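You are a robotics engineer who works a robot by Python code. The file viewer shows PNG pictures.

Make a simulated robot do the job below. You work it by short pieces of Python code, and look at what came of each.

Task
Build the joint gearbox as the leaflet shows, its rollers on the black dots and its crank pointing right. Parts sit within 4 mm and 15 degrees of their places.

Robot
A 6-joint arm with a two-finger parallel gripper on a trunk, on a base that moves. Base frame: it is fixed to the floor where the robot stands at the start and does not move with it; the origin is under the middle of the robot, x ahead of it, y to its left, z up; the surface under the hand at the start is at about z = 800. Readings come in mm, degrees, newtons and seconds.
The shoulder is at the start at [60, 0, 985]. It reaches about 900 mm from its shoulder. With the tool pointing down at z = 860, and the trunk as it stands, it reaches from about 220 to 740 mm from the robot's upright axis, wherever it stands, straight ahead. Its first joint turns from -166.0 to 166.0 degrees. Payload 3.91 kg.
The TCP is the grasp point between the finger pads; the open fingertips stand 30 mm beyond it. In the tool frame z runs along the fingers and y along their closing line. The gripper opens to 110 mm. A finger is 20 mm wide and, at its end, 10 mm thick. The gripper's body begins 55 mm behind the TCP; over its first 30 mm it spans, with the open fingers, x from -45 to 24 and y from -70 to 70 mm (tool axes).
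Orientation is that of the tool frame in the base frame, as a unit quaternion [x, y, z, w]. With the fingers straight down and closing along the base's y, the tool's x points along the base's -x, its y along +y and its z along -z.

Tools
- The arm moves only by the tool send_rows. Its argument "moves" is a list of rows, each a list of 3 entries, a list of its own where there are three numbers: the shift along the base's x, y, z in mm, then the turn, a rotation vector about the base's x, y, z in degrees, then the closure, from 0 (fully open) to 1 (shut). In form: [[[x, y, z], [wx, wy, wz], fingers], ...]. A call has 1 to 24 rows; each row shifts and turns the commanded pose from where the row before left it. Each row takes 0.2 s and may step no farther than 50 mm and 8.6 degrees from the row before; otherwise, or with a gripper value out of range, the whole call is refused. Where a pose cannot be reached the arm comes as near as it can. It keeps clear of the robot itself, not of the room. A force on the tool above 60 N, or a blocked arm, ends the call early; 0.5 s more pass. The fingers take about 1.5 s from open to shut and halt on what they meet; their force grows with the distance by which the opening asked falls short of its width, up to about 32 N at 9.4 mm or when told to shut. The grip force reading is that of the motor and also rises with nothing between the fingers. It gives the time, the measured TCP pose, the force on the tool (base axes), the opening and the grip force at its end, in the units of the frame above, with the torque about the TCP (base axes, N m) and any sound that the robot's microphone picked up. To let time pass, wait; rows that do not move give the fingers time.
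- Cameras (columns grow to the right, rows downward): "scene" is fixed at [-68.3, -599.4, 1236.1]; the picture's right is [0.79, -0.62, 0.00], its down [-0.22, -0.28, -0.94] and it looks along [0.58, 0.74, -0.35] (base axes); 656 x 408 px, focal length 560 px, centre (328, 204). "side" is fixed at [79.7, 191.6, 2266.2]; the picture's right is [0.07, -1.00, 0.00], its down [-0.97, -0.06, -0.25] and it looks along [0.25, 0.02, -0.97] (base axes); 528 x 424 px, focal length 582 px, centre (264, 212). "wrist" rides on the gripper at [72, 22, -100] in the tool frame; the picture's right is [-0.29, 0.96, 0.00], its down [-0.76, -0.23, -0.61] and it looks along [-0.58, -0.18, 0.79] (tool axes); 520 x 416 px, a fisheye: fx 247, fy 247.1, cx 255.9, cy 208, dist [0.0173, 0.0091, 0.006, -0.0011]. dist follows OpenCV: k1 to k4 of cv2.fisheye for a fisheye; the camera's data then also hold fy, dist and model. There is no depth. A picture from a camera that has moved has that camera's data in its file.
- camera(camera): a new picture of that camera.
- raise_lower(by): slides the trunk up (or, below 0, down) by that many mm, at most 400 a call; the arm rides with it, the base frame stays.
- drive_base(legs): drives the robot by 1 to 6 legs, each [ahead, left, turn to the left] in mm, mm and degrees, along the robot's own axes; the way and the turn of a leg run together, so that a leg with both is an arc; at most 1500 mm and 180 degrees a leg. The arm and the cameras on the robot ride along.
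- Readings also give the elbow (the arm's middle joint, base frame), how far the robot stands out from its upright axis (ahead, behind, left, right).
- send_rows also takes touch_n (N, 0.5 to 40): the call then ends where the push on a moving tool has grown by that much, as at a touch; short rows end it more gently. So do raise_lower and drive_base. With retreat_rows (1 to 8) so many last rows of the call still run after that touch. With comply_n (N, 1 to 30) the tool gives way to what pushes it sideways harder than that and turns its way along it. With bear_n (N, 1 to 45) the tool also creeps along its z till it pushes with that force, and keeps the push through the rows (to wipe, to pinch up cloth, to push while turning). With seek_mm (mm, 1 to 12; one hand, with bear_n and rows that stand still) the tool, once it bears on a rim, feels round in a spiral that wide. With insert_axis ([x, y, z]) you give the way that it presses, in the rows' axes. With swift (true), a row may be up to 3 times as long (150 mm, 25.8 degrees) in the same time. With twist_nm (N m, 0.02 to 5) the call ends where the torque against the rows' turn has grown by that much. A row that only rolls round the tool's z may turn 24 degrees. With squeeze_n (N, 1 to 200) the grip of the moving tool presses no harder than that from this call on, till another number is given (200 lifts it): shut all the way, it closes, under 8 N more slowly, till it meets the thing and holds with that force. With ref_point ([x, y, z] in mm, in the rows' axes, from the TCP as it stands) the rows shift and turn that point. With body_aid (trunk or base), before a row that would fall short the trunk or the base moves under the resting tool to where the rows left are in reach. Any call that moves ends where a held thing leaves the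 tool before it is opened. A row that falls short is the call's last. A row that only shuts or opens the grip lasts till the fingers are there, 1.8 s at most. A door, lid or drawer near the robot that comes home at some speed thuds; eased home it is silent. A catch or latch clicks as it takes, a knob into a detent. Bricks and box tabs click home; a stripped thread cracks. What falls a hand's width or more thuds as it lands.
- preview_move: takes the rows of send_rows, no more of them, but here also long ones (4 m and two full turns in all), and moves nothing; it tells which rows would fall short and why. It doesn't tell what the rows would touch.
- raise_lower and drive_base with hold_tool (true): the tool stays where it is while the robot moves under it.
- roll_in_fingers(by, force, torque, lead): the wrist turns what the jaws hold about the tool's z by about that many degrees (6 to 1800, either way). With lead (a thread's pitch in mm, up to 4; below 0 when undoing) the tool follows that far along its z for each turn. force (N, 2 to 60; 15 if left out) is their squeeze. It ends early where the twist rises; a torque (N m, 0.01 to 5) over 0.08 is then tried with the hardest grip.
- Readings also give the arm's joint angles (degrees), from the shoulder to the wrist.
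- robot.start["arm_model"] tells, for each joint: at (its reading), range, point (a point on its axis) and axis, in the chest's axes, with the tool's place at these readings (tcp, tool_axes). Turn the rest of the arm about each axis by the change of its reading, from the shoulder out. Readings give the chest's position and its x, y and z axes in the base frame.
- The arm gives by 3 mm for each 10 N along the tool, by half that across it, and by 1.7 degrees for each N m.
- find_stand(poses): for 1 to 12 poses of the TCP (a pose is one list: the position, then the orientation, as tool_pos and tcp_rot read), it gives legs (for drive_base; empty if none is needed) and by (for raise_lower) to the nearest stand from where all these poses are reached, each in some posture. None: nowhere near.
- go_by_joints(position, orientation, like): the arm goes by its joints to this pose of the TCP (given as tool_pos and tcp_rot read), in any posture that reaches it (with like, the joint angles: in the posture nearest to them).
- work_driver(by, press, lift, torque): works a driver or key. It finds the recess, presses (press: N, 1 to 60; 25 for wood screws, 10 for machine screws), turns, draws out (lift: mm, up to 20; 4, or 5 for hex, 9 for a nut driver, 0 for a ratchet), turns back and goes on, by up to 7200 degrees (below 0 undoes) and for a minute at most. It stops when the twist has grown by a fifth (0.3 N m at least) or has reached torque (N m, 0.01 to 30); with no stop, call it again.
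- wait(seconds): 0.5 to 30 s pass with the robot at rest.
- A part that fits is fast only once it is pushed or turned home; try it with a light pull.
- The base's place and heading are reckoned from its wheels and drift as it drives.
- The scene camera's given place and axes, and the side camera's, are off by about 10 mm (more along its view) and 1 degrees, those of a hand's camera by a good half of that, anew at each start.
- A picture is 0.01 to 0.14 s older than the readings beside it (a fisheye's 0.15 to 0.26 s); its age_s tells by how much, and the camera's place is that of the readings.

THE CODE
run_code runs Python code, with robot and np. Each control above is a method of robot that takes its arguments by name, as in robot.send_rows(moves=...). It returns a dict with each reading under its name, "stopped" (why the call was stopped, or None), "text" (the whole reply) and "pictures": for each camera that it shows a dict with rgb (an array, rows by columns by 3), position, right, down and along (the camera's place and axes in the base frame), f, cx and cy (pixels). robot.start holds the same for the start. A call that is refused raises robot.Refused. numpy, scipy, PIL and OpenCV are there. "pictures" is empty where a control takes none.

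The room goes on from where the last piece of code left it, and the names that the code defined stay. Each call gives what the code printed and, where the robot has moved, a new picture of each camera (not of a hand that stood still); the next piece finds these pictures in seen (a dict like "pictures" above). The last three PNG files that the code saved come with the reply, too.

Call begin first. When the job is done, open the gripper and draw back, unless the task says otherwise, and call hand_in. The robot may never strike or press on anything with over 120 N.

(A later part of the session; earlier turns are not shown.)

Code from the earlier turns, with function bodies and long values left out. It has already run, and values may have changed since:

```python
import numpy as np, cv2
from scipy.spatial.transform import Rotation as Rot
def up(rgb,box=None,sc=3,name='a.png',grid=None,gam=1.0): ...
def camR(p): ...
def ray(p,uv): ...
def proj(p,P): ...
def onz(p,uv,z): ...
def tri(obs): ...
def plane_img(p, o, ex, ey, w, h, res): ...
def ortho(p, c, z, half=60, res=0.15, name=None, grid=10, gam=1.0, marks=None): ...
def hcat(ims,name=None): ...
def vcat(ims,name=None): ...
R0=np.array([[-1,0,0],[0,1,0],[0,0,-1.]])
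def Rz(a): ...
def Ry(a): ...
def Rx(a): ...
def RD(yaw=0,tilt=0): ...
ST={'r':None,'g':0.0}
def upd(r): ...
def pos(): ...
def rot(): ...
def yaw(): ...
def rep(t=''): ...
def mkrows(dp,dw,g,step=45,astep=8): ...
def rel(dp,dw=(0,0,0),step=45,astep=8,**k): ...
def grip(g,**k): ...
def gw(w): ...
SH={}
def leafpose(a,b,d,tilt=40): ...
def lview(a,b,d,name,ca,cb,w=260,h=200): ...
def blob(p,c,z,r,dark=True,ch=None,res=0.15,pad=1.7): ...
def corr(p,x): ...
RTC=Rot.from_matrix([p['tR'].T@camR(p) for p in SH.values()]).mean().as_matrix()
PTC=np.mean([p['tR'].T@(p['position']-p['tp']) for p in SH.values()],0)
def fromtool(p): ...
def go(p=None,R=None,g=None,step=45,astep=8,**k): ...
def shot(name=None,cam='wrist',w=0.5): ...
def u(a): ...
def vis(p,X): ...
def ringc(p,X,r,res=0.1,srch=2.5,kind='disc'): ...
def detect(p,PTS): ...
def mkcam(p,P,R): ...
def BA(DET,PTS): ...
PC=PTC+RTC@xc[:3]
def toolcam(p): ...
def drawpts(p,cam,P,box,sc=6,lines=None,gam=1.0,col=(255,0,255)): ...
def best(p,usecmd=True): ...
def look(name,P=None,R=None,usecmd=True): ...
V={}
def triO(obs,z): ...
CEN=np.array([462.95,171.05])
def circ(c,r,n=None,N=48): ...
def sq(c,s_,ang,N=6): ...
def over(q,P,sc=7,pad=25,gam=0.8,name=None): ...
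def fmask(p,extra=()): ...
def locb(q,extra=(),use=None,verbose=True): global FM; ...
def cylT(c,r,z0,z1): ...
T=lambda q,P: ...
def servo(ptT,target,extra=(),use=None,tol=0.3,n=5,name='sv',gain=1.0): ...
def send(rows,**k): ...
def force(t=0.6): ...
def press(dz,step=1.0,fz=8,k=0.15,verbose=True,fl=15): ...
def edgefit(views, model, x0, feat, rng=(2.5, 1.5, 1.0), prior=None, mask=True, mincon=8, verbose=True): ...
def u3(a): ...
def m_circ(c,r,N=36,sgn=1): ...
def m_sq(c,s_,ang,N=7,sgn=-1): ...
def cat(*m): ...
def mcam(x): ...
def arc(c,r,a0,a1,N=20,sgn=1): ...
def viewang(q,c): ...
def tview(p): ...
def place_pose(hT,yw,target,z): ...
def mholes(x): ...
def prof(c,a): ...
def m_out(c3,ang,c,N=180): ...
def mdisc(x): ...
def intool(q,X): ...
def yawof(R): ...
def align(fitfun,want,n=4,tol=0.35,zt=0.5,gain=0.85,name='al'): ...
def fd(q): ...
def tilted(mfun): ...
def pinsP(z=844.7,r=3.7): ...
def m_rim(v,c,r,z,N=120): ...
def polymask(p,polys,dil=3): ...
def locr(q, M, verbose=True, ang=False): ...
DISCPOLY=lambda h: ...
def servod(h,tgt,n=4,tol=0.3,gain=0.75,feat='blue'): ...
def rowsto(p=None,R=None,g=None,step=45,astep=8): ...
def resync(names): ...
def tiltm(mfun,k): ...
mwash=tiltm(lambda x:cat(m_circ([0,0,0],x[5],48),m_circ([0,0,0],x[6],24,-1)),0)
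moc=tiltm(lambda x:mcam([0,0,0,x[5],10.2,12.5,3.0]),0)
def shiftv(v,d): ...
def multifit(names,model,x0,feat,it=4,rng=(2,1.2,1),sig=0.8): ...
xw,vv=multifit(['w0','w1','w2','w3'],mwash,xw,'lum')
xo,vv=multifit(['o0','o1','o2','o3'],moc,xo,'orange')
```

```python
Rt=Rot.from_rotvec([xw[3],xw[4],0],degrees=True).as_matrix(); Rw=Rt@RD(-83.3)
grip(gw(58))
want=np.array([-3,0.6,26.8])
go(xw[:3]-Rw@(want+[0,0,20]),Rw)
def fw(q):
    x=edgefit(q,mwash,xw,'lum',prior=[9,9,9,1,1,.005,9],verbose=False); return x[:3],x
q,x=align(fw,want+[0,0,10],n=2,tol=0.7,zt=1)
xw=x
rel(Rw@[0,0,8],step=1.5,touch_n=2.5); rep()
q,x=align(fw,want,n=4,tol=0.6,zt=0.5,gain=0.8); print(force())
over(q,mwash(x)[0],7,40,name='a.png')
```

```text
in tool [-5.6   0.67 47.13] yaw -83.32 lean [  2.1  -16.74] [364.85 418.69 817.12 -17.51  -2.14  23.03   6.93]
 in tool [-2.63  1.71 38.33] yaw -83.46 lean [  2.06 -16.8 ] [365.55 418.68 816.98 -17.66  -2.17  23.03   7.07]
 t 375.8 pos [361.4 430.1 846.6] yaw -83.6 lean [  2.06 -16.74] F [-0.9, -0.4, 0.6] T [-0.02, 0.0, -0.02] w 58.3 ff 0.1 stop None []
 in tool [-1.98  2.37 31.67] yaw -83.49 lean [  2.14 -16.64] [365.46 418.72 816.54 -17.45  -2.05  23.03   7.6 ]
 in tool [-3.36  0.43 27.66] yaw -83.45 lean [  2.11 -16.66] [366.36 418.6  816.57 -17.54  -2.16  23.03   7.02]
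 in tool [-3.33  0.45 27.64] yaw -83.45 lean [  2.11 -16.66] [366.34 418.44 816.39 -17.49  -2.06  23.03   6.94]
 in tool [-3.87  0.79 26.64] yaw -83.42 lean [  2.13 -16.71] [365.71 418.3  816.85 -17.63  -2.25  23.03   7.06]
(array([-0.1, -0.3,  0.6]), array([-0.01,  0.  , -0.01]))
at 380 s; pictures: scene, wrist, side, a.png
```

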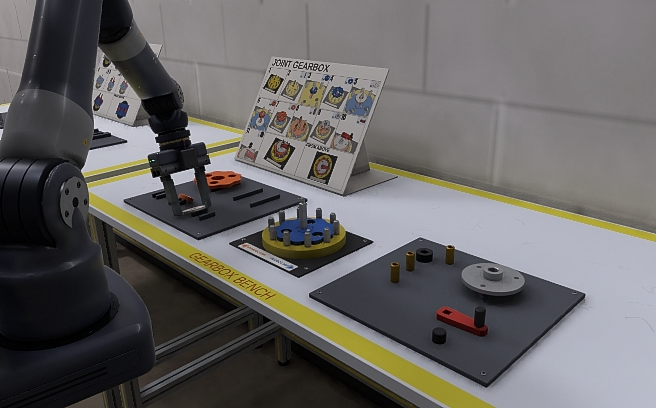

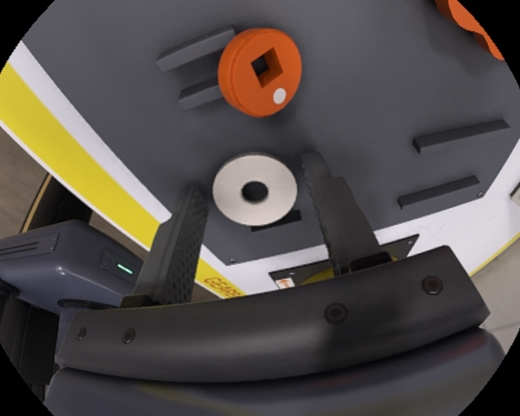

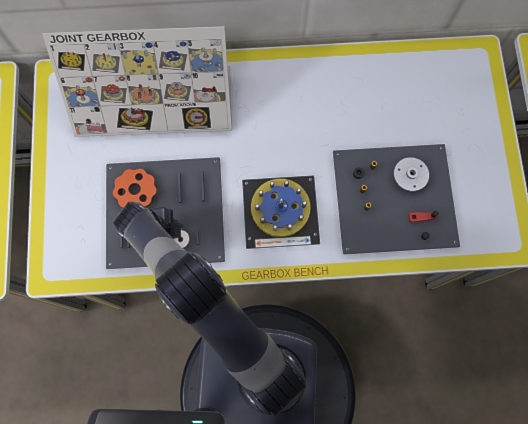

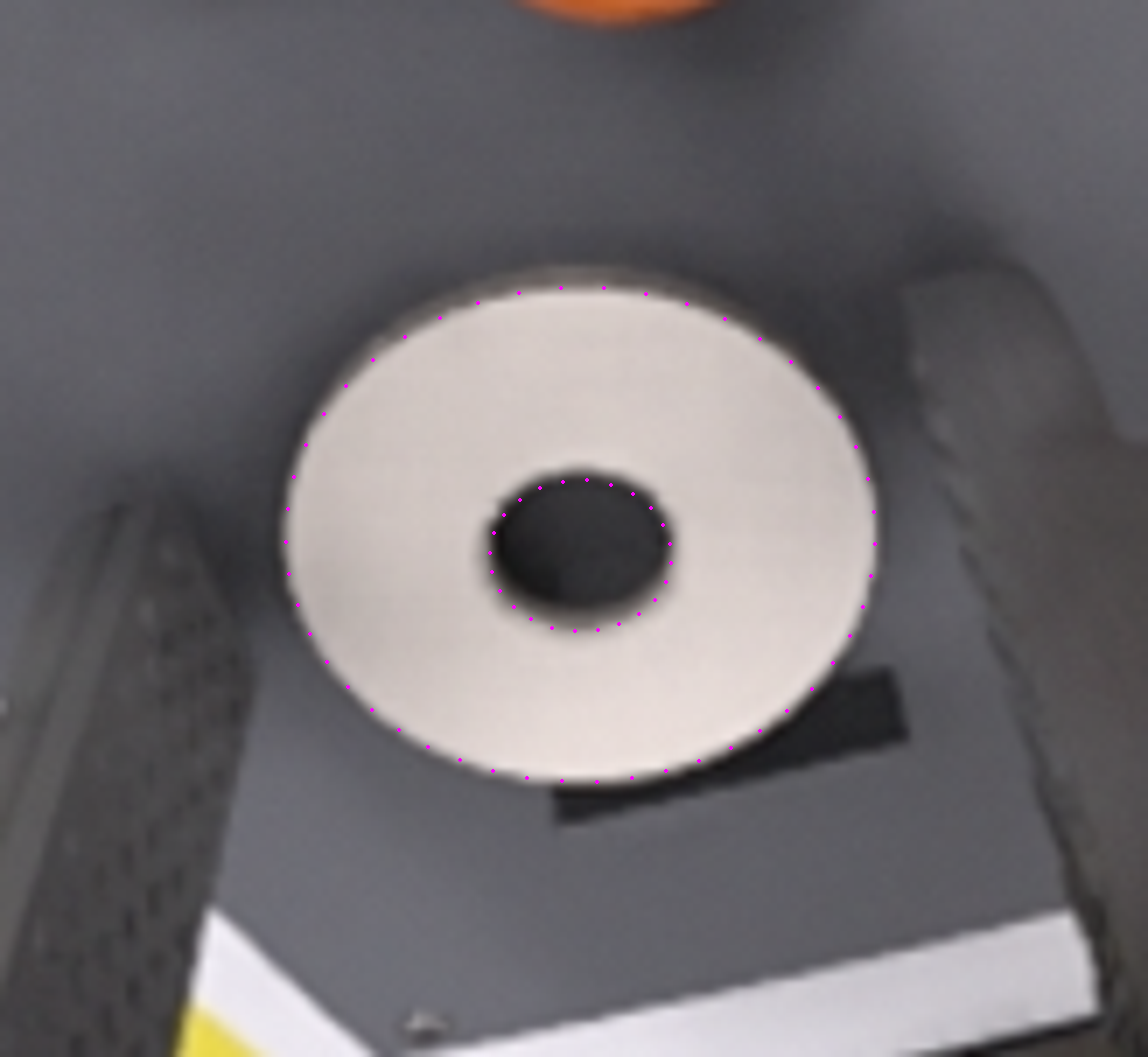

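```python
grip(1,squeeze_n=16); rep(); print(force())
rel(Rw@[0,0,-12],step=3); rep()
q=tview(look('w5')); hw=edgefit(q,mwash,[3.8,0.7,-26.7,0,0,23.03,7.3],'lum',prior=[9,9,9,9,9,.005,9])
go(ST['cp']+[0,0,30],RD(-83.3),step=10,astep=5)
q=tview(look('w6')); hw=edgefit(q,mwash,hw,'lum',prior=[9,9,9,9,9,.005,9]); rep()
over(q,mwash(hw)[0],7,40,name='a.png')
```

```text
t 381.1 pos [364.  430.  840.9] yaw -83.5 lean [  2.02 -16.97] F [0.4, -0.2, 0.0] T [0.0, 0.01, -0.02] w 44.1 ff 13.9 stop None []
(array([ 0.4,  1.2, -0.3]), array([ 0.  ,  0.01, -0.01]))
 t 382.9 pos [363.9 434.5 853.9] yaw -83.5 lean [  2.01 -16.82] F [0.0, 0.3, 0.0] T [-0.01, -0.01, 0.01] w 44.0 ff 14.0 stop None []
  fit [  3.31  -0.04 -26.18   0.46  -0.57  23.03   7.31] n 57 of 72 med px 0.28
  fit [  1.37   0.52 -24.36  -0.65  -1.71  23.03   7.19] n 55 of 72 med px 0.22
 t 385.1 pos [363.9 432.8 883.9] yaw -83.3 lean [-0.08 -0.09] F [-0.5, 0.3, 0.1] T [0.02, 0.03, 0.0] w 44.0 ff 14.4 stop None []
at 385 s; pictures: scene, wrist, side, a.png
```

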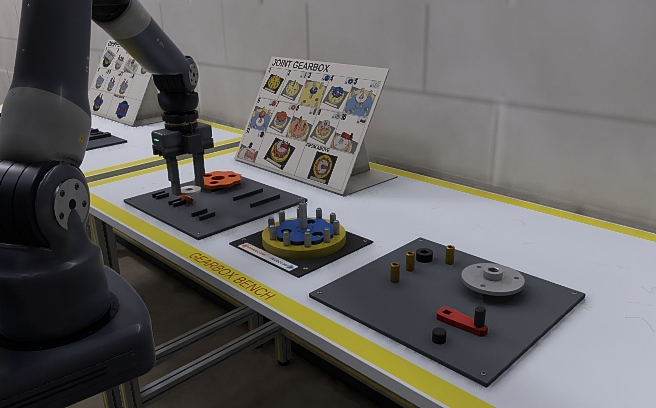

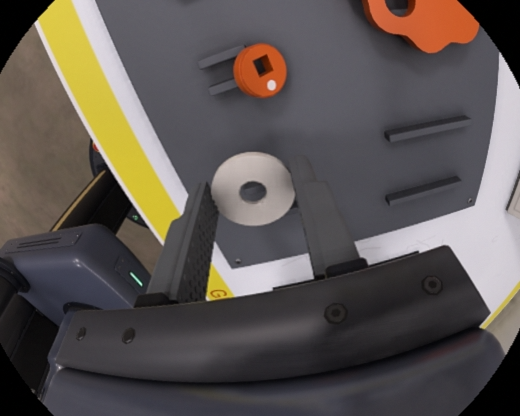

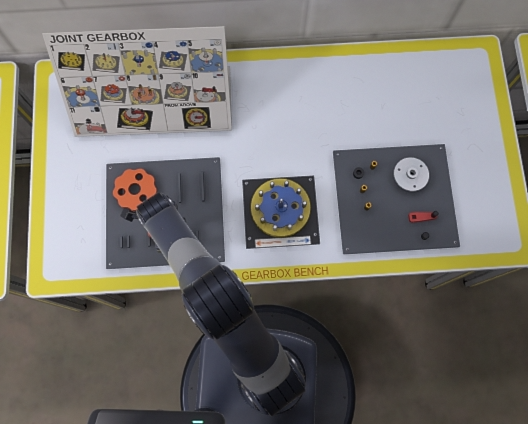

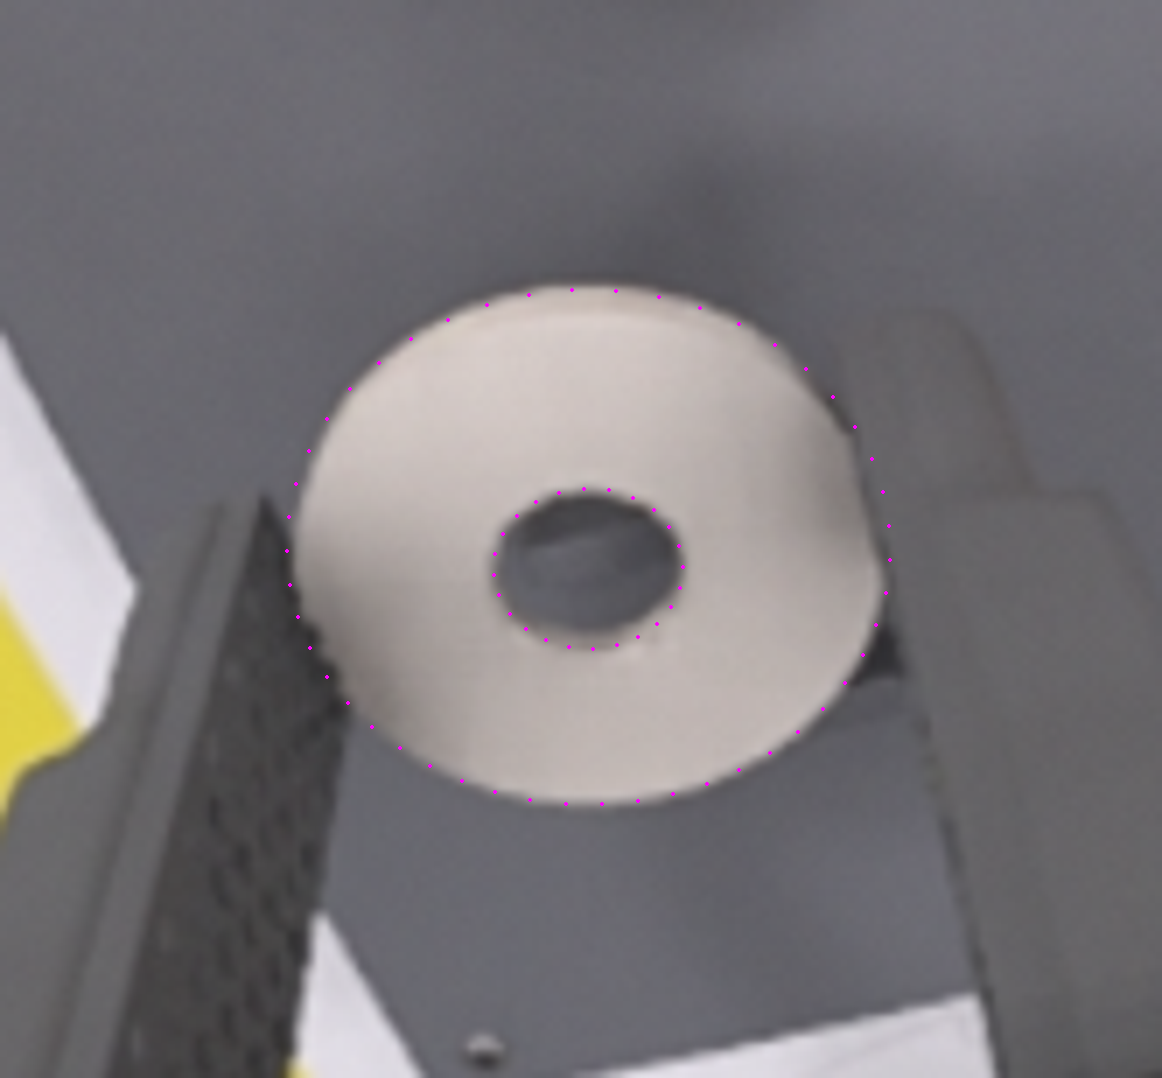

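```python
def mw2(x):  # far half of the outer edge, near half of the hole: true top edges only
    R=Rot.from_rotvec([x[3],x[4],0],degrees=True).as_matrix(); va=-108
    P,N=cat(arc([0,0,0],23.03,va+95,va+265,30),arc([0,0,0],7.45,va-80,va+80,14,-1),arc([0,0,-3],23.03,va-60,va+60,20)); return P@R.T+x[:3],N@R.T
hw=edgefit(q,mw2,[3.4,0.3,-26.4,0,0],'lum',prior=[9,9,1,1,1])
hT=R0.T@hw[:3]; yw=-83.3
go([370,420,945]); go(*place_pose(hT,yw,CEN,945),step=35); go(*place_pose(hT,yw,CEN,921),step=10,touch_n=4)
EX=[cylT(hT[:2],24,25,31),cylT(hT[:2],8,30,105)]
q=servo(hT+[0,0,3],CEN,EX,use=range(4,18),n=3,tol=0.5,gain=0.8)
rel([0,0,-11.5],step=2,touch_n=3); rep()
q=servo(hT+[0,0,3],CEN,EX,use=range(4,18),n=3,tol=0.4,gain=0.8)
over(q,np.vstack([circ([*CEN,886],2.6,N=16),T(q,mw2(hw)[0]@R0)]),10,10,name='a.png')
```

```text
fit [  3.38  -0.04 -26.76  -0.04  -2.02] n 52 of 64 med px 0.09
 servo err [0.91 1.19] z 892.89 lean [-0.11 -0.08] P-cmd [-0.85 -1.15  1.65]
 servo err [ 0.4  -0.59] z 893.43 lean [-0.11  0.04] P-cmd [-1.06 -0.38  2.19]
 servo err [-0.88 -0.32] z 892.97 lean [-0.06  0.06] P-cmd [-0.14 -0.19  1.73]
 t 393.4 pos [463.9 175.9 911.7] yaw -83.3 lean [-0.09  0.08] F [0.8, 0.7, 0.5] T [0.01, -0.02, 0.01] w 44.0 ff 14.6 stop None []
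 servo err [-0.4  -0.55] z 881.58 lean [-0.1   0.03] P-cmd [-0.59  0.06  1.84]
 servo err [-0.41 -0.18] z 882.02 lean [-0.1   0.03] P-cmd [-0.26  0.12  2.28]
 servo err [-0.39  0.16] z 881.53 lean [-0.09 -0.01] P-cmd [ 0.04 -0.05  1.79]
at 396 s; pictures: scene, wrist, side, a.png
```

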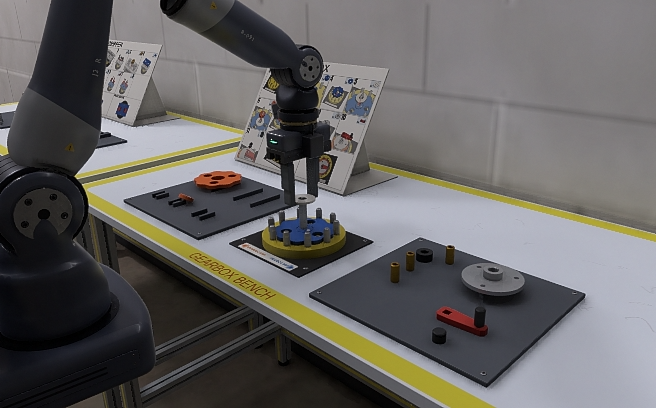

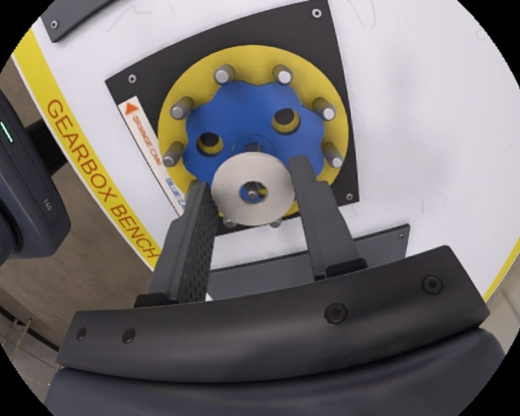

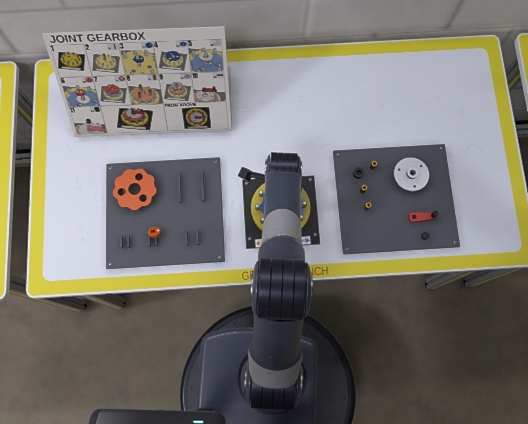

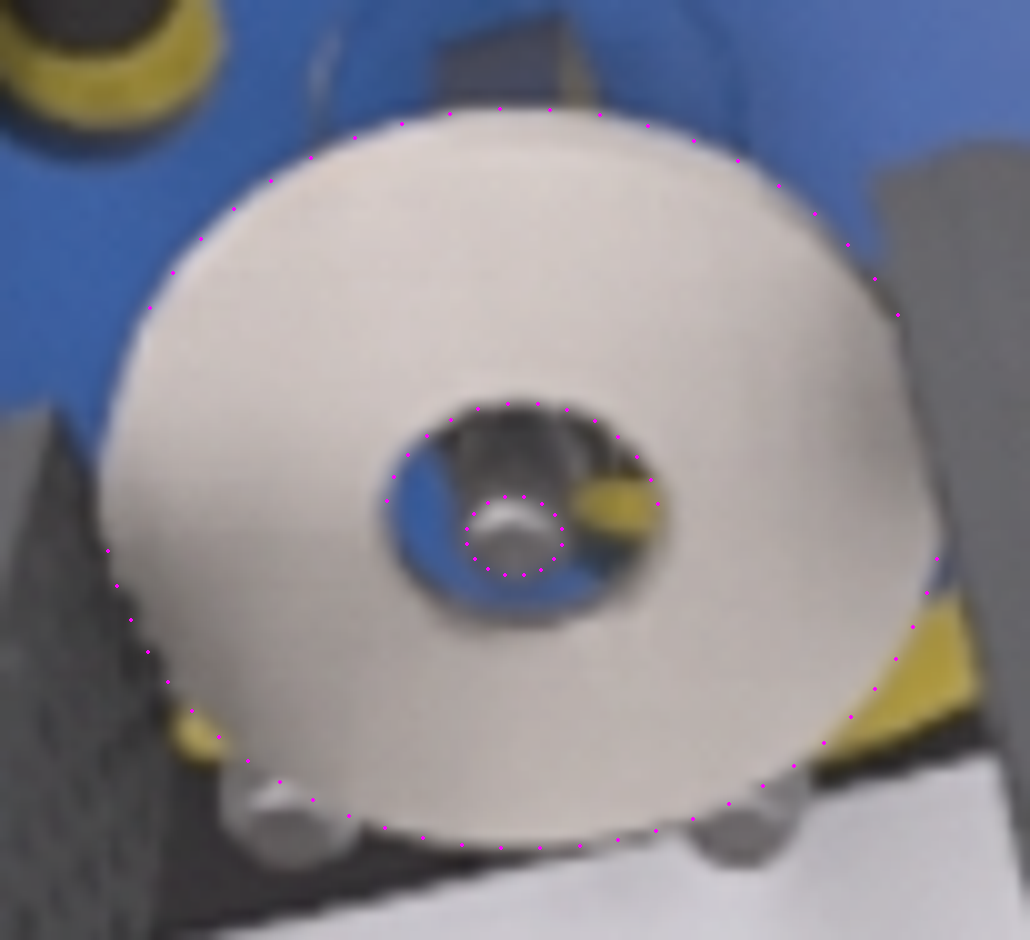

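```python
rel([-0.3,0,-3])
ok=press(9,1.0,fz=2.5); print(ok)
q=servo(hT+[0,0,3],CEN,EX,use=range(4,18),n=1)
h2=edgefit(tview(q),mw2,hw,'lum',prior=[9,9,1,3,3])
over(q,np.vstack([circ([*CEN,886],2.6,N=16),T(q,mw2(hw)[0]@R0)]),8,10,name='a.png')
if ok and abs(h2[4]-hw[4])<5:
    zb=T(q,hT+[0,0,3])[2]
    ok=press(zb-834,4.0,fz=2.5)
    q=servo(hT+[0,0,3],CEN,EX,use=range(4,18),n=1)
    over(q,T(q,mw2(hw)[0]@R0),8,10,name='b.png')
```

```text
cz 905.5 pos [462.7 175.5 906.6] F [ 0.4  0.  -0.1] T [ 0.03 -0.01 -0.02] w 44.0
  cz 904.5 pos [464.2 174.9 906.4] F [ 0.2  0.5 -0.6] T [-0.04 -0.01  0.02] w 44.0
  cz 903.5 pos [463.1 174.3 906. ] F [-0.6  0.5  0.5] T [0.02 0.   0.01] w 44.0
  cz 902.5 pos [462.1 173.7 905. ] F [ 0.   0.6 -0.4] T [-0.01  0.01 -0.01] w 44.0
  cz 901.5 pos [462.7 174.2 903.4] F [0.5 0.8 0.1] T [0.04 0.   0.01] w 44.0
  cz 900.5 pos [462.7 173.8 902.9] F [ 0.7 -0.1  0.7] T [-0.01  0.01 -0.02] w 44.0
  cz 899.5 pos [463.  174.6 899.9] F [0.9 0.1 0.4] T [ 0.02 -0.03  0.  ] w 44.0
  cz 898.5 pos [463.3 175.7 899.5] F [-0.6  0.  -0.4] T [0.01 0.02 0.  ] w 44.0
  cz 897.5 pos [461.6 175.  899. ] F [-0.2 -0.1  0.1] T [ 0.03 -0.02 -0.02] w 44.0
True
 servo err [1.34 0.01] z 870.0 lean [-0.09 -0.01] P-cmd [-1.52  0.1   2.26]
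  fit [  3.39   0.01 -26.88   0.03  -2.19] n 51 of 64 med px 0.11
  cz 893.5 pos [462.3 175.3 895.2] F [0.3 0.  0. ] T [0.02 0.   0.  ] w 44.0
  cz 889.5 pos [462.5 175.9 890.2] F [-0.2  0.4  0.5] T [-0.02  0.03  0.02] w 44.0
  cz 885.5 pos [460.6 176.  887.2] F [ 0.8 -0.2  0.6] T [-0.01  0.    0.  ] w 44.0
  cz 881.5 pos [462.8 175.2 882.3] F [-0.1  0.8  0.5] T [ 0.02 -0.02  0.04] w 44.0
  cz 877.5 pos [462.7 174.5 879.4] F [ 0.4 -0.3 -0.1] T [ 0.   -0.01  0.  ] w 44.0
  cz 873.5 pos [463.8 175.5 875.2] F [0.2 0.4 0.8] T [-0.01  0.04  0.01] w 44.0
  cz 869.5 pos [462.2 174.8 872.7] F [0.1 0.1 0. ] T [-0.01 -0.06  0.04] w 44.0
  cz 865.5 pos [462.7 175.1 867.4] F [ 0.9 -0.3 -0.7] T [ 0.02  0.   -0.03] w 44.0
  cz 861.5 pos [463.2 174.9 863.3] F [ 0.6 -0.6 -0.8] T [-0.01  0.01  0.  ] w 44.0
 servo err [ 0.21 -0.04] z 833.55 lean [-0.12  0.05] P-cmd [-0.51  0.12  1.81]
at 414 s; pictures: scene, wrist, side, a.png, b.png
```

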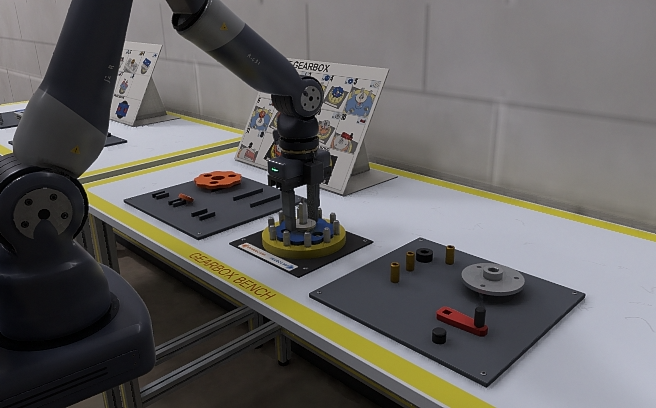

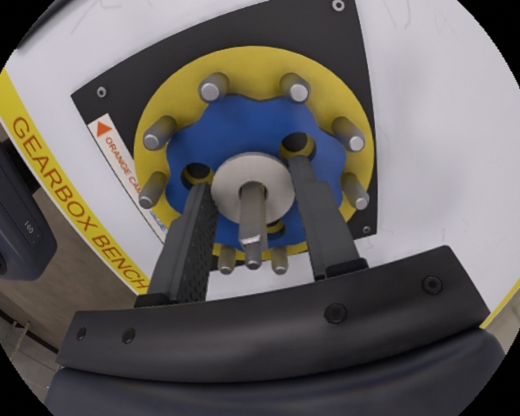

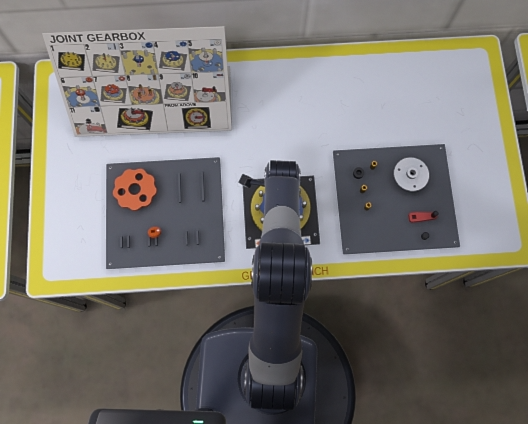

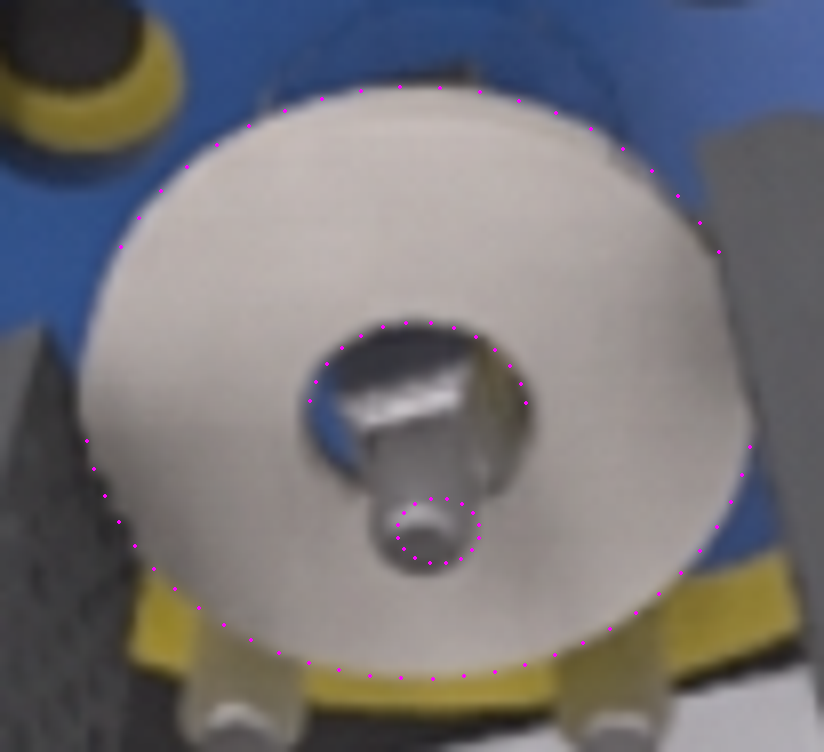

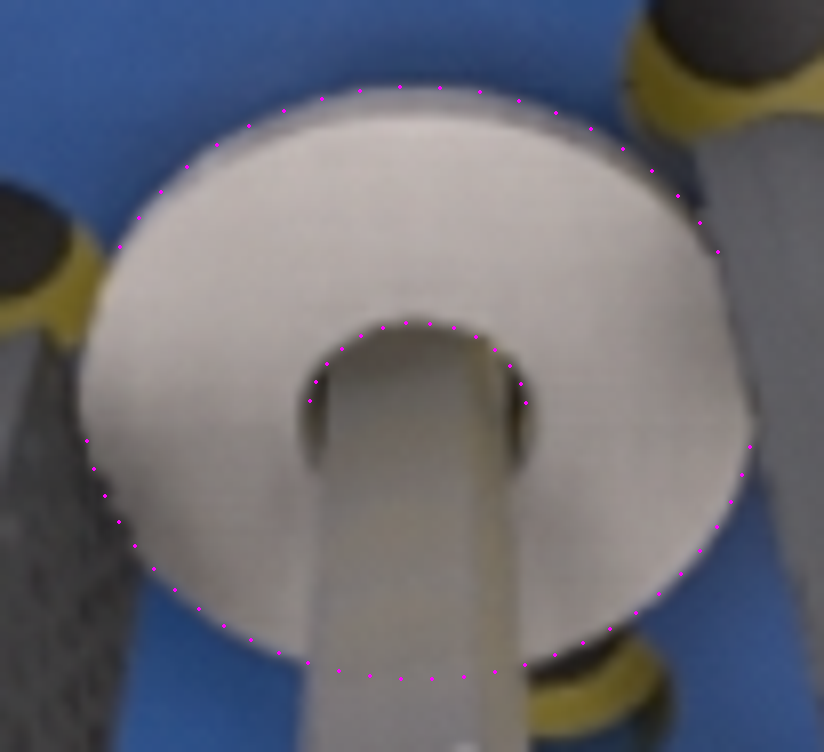

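```python
press(8,1.0,fz=2.2)
q=servo(hT+[0,0,3],CEN,EX,use=range(4,18),n=1)
rel([0,0,1.0]); grip(gw(56)); rel([0,0,30],step=6,touch_n=5); rel([0,0,60],step=25)
q=locb(look('e1',[CEN[0]+10,CEN[1],938],RD(6)),use=range(4,18))
x=edgefit(q,mwash,[*CEN,831.4,0,0,23.03,7.5],'R',prior=[9,9,9,9,9,.005,.005]); 
ortho(q,CEN,831,70,0.2,name='a.png')
grip(gw(44))
Rt=Rot.from_rotvec([xo[3],xo[4],0],degrees=True).as_matrix(); Ro=Rt@RD(8)
def oc_c(x): return x[:3]+Rot.from_rotvec([x[3],x[4],0],degrees=True).as_matrix()@(3*u3(x[5]))
want=np.array([0,0.5,24.0])
go([420,400,940],RD(8)); go(oc_c(xo)-Ro@(want+[0,0,50]),Ro); go(oc_c(xo)-Ro@(want+[0,0,22]),Ro,step=10)
q=look('o4'); x=edgefit(q,moc,xo,'orange',prior=[2,2,.3,1,1,9]); print(intool(q,oc_c(x)))
def camdraw(x):
    R=Rot.from_rotvec([x[3],x[4],0],degrees=True).as_matrix(); c=oc_c(x)
    return np.vstack([moc(x)[0],circ(c-2*R[:,2],15.7,R[:,2]),circ(c-8*R[:,2],15.7,R[:,2])])
over(q,camdraw(x),10,30,name='b.png')
```

```text
cz 860.5 pos [462.4 175.2 862. ] F [ 0.7 -0.6 -0.5] T [ 0.03 -0.04  0.03] w 44.0
  cz 859.5 pos [463.2 176.2 861.5] F [-0.2 -0.8  0.1] T [0.   0.   0.02] w 44.0
  cz 858.5 pos [464.4 175.3 859.5] F [-0.3 -0.9  0.1] T [-0.05 -0.03  0.02] w 44.0
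  cz 857.5 pos [463.  173.7 859. ] F [ 0.7 -0.2  0.3] T [ 0.01  0.02 -0.01] w 44.0
  cz 856.5 pos [463.5 173.9 858.5] F [-0.3 -0.9  0. ] T [-0.01  0.   -0.01] w 44.0
  cz 855.5 pos [461.6 176.2 858.6] F [0.1 0.5 3.7] T [-0.02 -0.04  0.02] w 44.0
 servo err [ 0.41 -0.25] z 828.39 lean [-0.03 -0.04] P-cmd [-0.75  0.65  2.64]
locb dP [0.23 0.06 0.48] P [471.37 171.18 939.92] P-cmd [-1.58  0.13  1.92] lean [-0.19  0.12] {4: 0.3, 5: 0.6, 6: 0.6, 7: 0.6, 9: 0.2, 10: 0.2, 11: 0.5, 12: 0.5, 13: 0.1, 15: 0.0, 16: 0.4, 17: 0.1}
  fit [463.23 171.73 830.54  -1.37  -1.14  23.03   7.5 ] n 64 of 72 med px 0.15
  fit [380.81 489.95 821.65  -4.45  32.16  13.24] n 41 of 44 med px 0.10
[-1.16 -0.53 47.2 ]
at 433 s; pictures: scene, wrist, side, a.png, b.png
```

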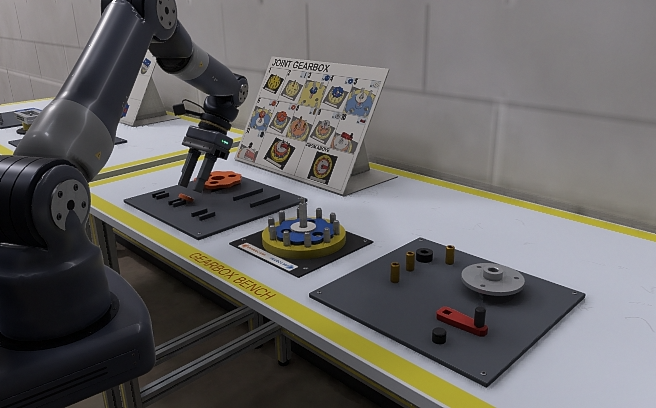

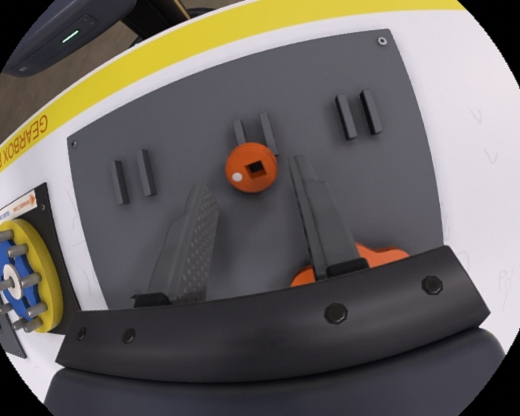

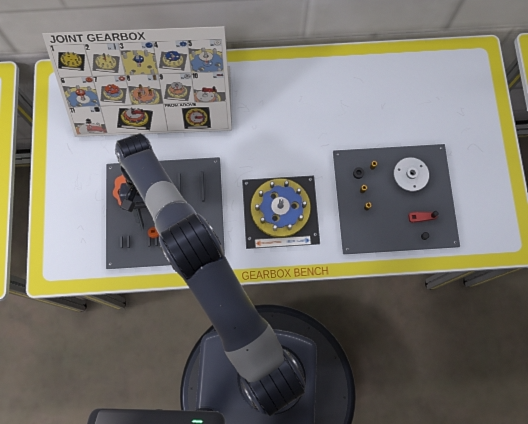

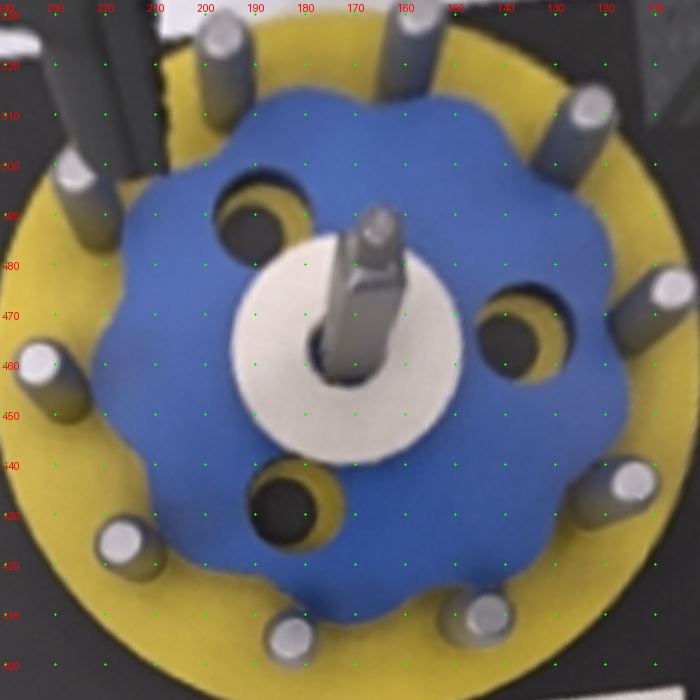

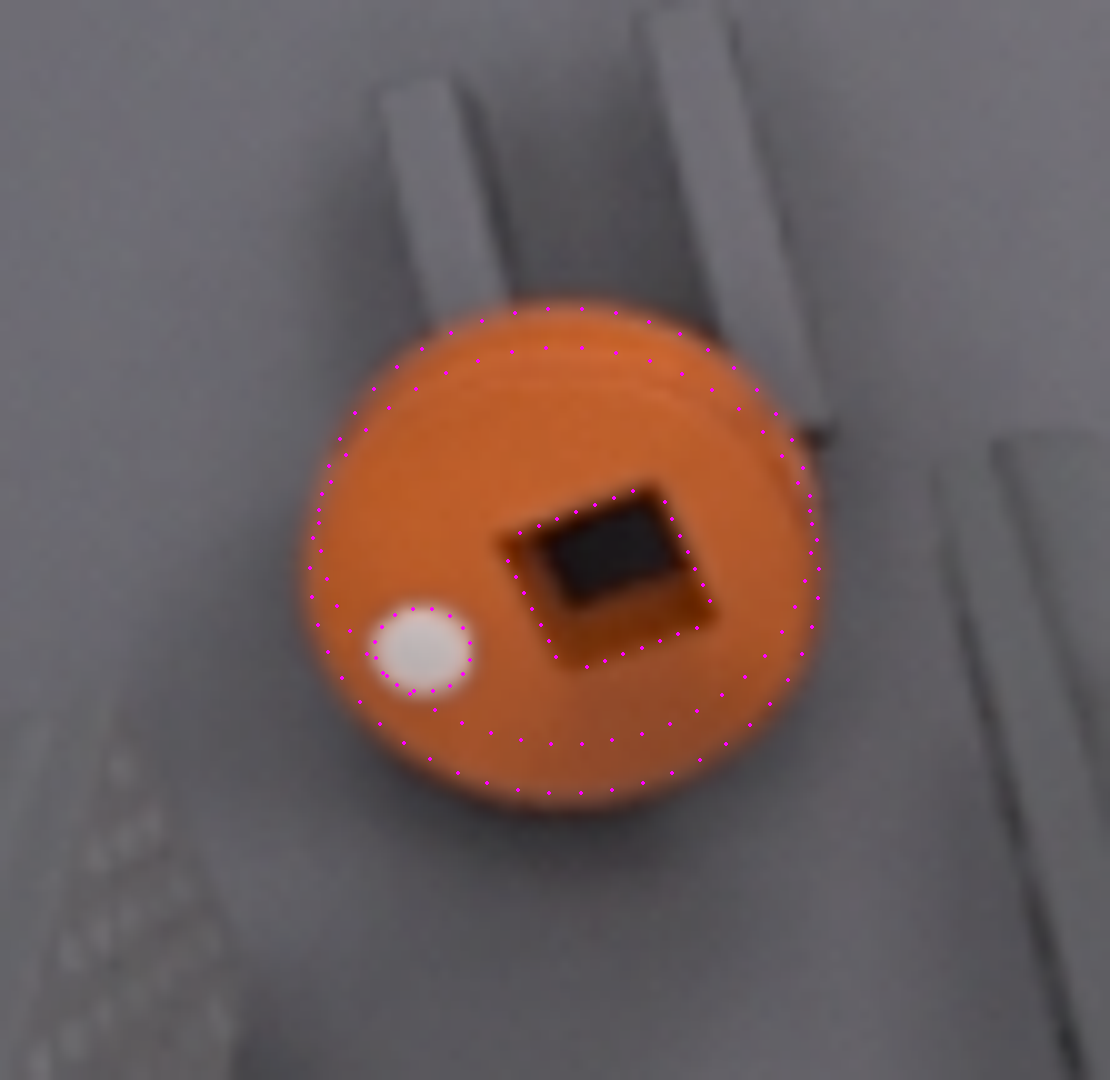

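```python
xo=x
def fo(q):
    x=edgefit(q,moc,xo,'orange',prior=[2,2,.3,1,1,9],verbose=False); return oc_c(x),x
q,x=align(fo,want+[0,0,11],n=2,tol=0.7,zt=1)
rel(Ro@[0,0,9],step=1.5,touch_n=2.5); rep()
q,x=align(fo,want+[0.5,0,1],n=3,tol=0.6,zt=0.6,gain=0.8); print(force())
x2=edgefit(q,moc,x,'orange',prior=[9,9,9,1,1,9]); print(intool(q,oc_c(x2)))
over(q,camdraw(x),8,40,name='b.png')
```

```text
in tool [-1.18 -0.56 47.27] yaw 7.77 lean [-30.54  -4.52] [380.79 489.91 821.61  -4.83  32.47  13.21]
 in tool [ 0.56  0.24 36.29] yaw 7.74 lean [-30.48  -4.57] [381.27 490.06 821.64  -4.21  31.61  12.8 ]
 t 435.7 pos [398.3 490.8 843.5] yaw 7.7 lean [-30.43  -4.74] F [0.0, -0.5, -0.5] T [0.0, -0.04, -0.01] w 44.4 ff 0.0 stop None []
 in tool [ 2.42  0.65 27.64] yaw 7.66 lean [-30.55  -4.52] [380.61 490.44 821.76  -4.82  31.71  13.17]
 in tool [ 0.79  0.64 25.14] yaw 7.67 lean [-30.5   -4.56] [380.54 489.7  821.63  -4.27  31.54  13.06]
(array([ 0.1, -0.1,  0.2]), array([-0.02, -0.03,  0.02]))
  fit [380.55 489.67 821.43  -4.27  31.07  12.97] n 37 of 44 med px 0.05
[ 0.68  0.61 25.29]
at 438 s; pictures: scene, wrist, side, b.png
```

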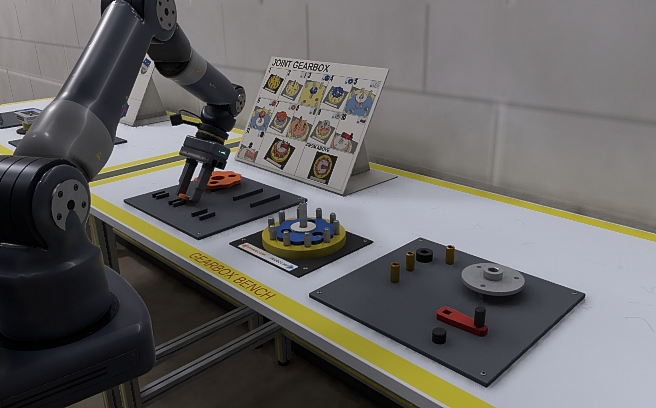

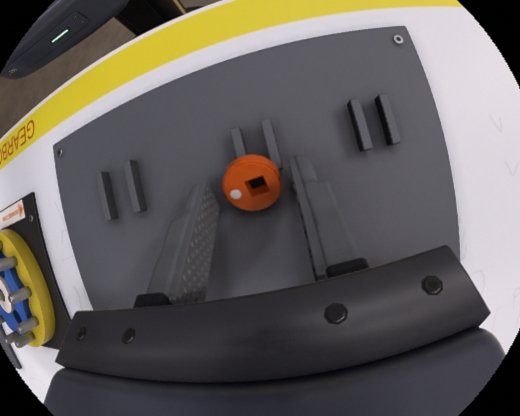

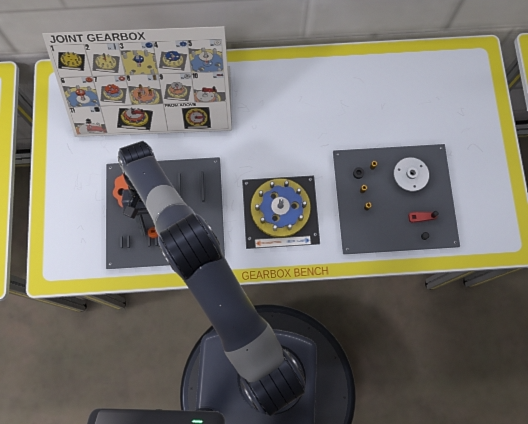

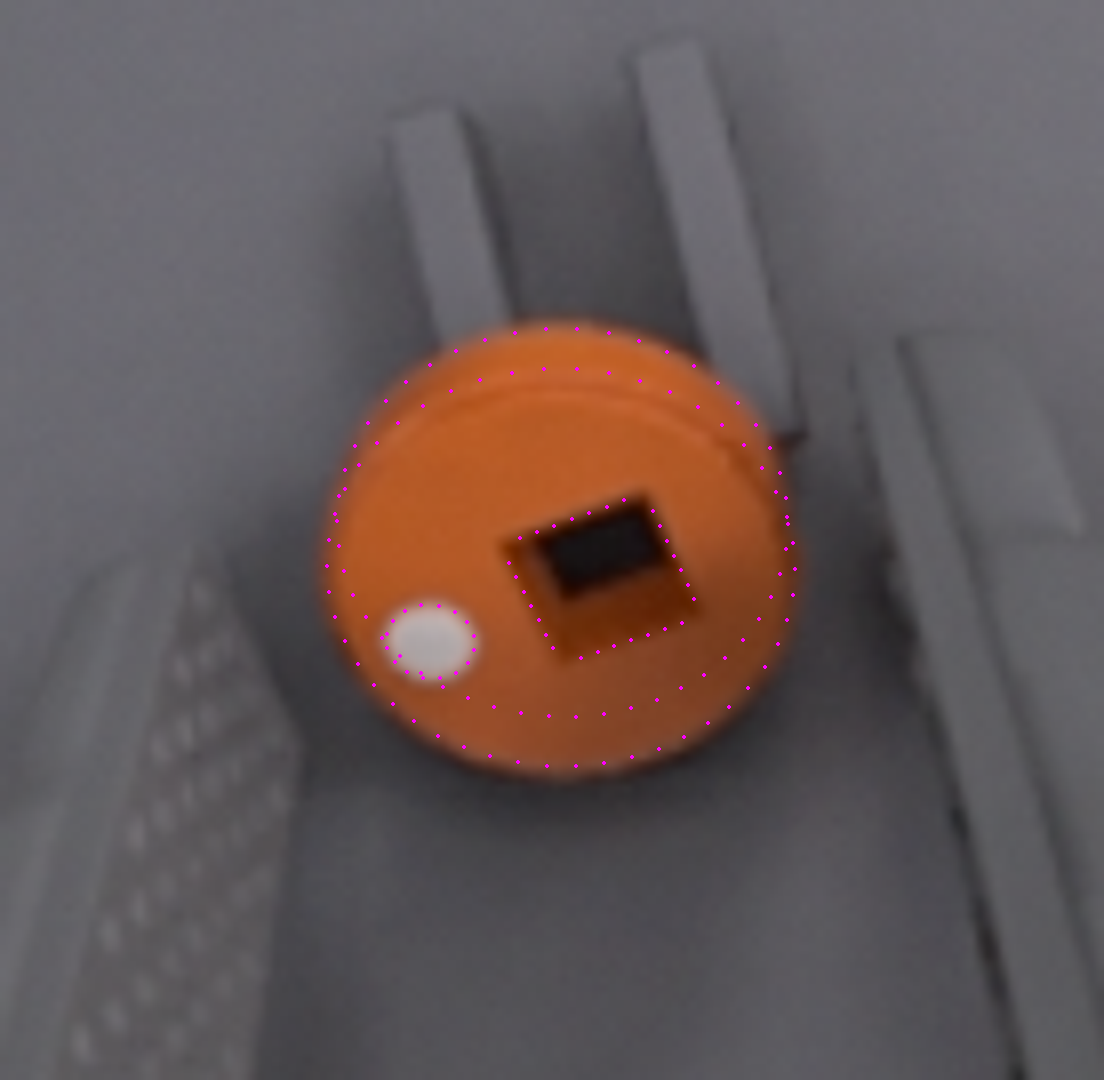

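```python
rel(Ro@[0,0,1.0],step=0.5); print(force())
grip(1,squeeze_n=22); rep(); print(force())
rel(Ro@[0,0,-15],step=3); rep()
q=tview(look('o5')); ho=edgefit(q,moc,[-1.0,3.6,-24,0,0,5],'orange',prior=[9,9,1,2,2,9])
go([410,470,885],RD(8),step=12,astep=5)
go([413,457,870],RD(95),astep=7)
q=tview(look('o6')); ho=edgefit(q,moc,ho,'orange',prior=[9,9,1,2,2,9]); rep()
over(q,camdraw(ho),8,40,name='b.png')
ortho(V['o6'],(413,457),807.5,60,0.2,name='a.png')
```

```text
(array([-0.1,  0.1,  0.2]), array([0.01, 0.01, 0.01]))
 t 440.2 pos [393.  491.6 843.2] yaw 7.7 lean [-30.5   -4.02] F [0.3, 7.1, 0.3] T [0.13, -0.01, -0.1] w 30.7 ff 19.8 stop None []
(array([0.1, 6.8, 0.1]), array([ 0.16,  0.  , -0.12]))
 t 442.1 pos [403.4 490.4 853.9] yaw 7.7 lean [-30.57  -4.5 ] F [0.7, -0.8, -0.3] T [0.03, 0.0, 0.0] w 30.7 ff 19.2 stop None []
  fit [  1.46   3.   -23.43  -2.08  -1.88   1.97] n 34 of 44 med px 0.09
  fit [  1.72   2.95 -23.67  -1.9   -3.61   1.54] n 40 of 44 med px 0.09
 t 447.9 pos [413.2 458.6 868.9] yaw 94.8 lean [-0.06 -0.41] F [0.1, 0.0, 0.0] T [0.0, 0.03, 0.0] w 30.7 ff 19.5 stop None []
at 448 s; pictures: scene, wrist, side, b.png, a.png
```

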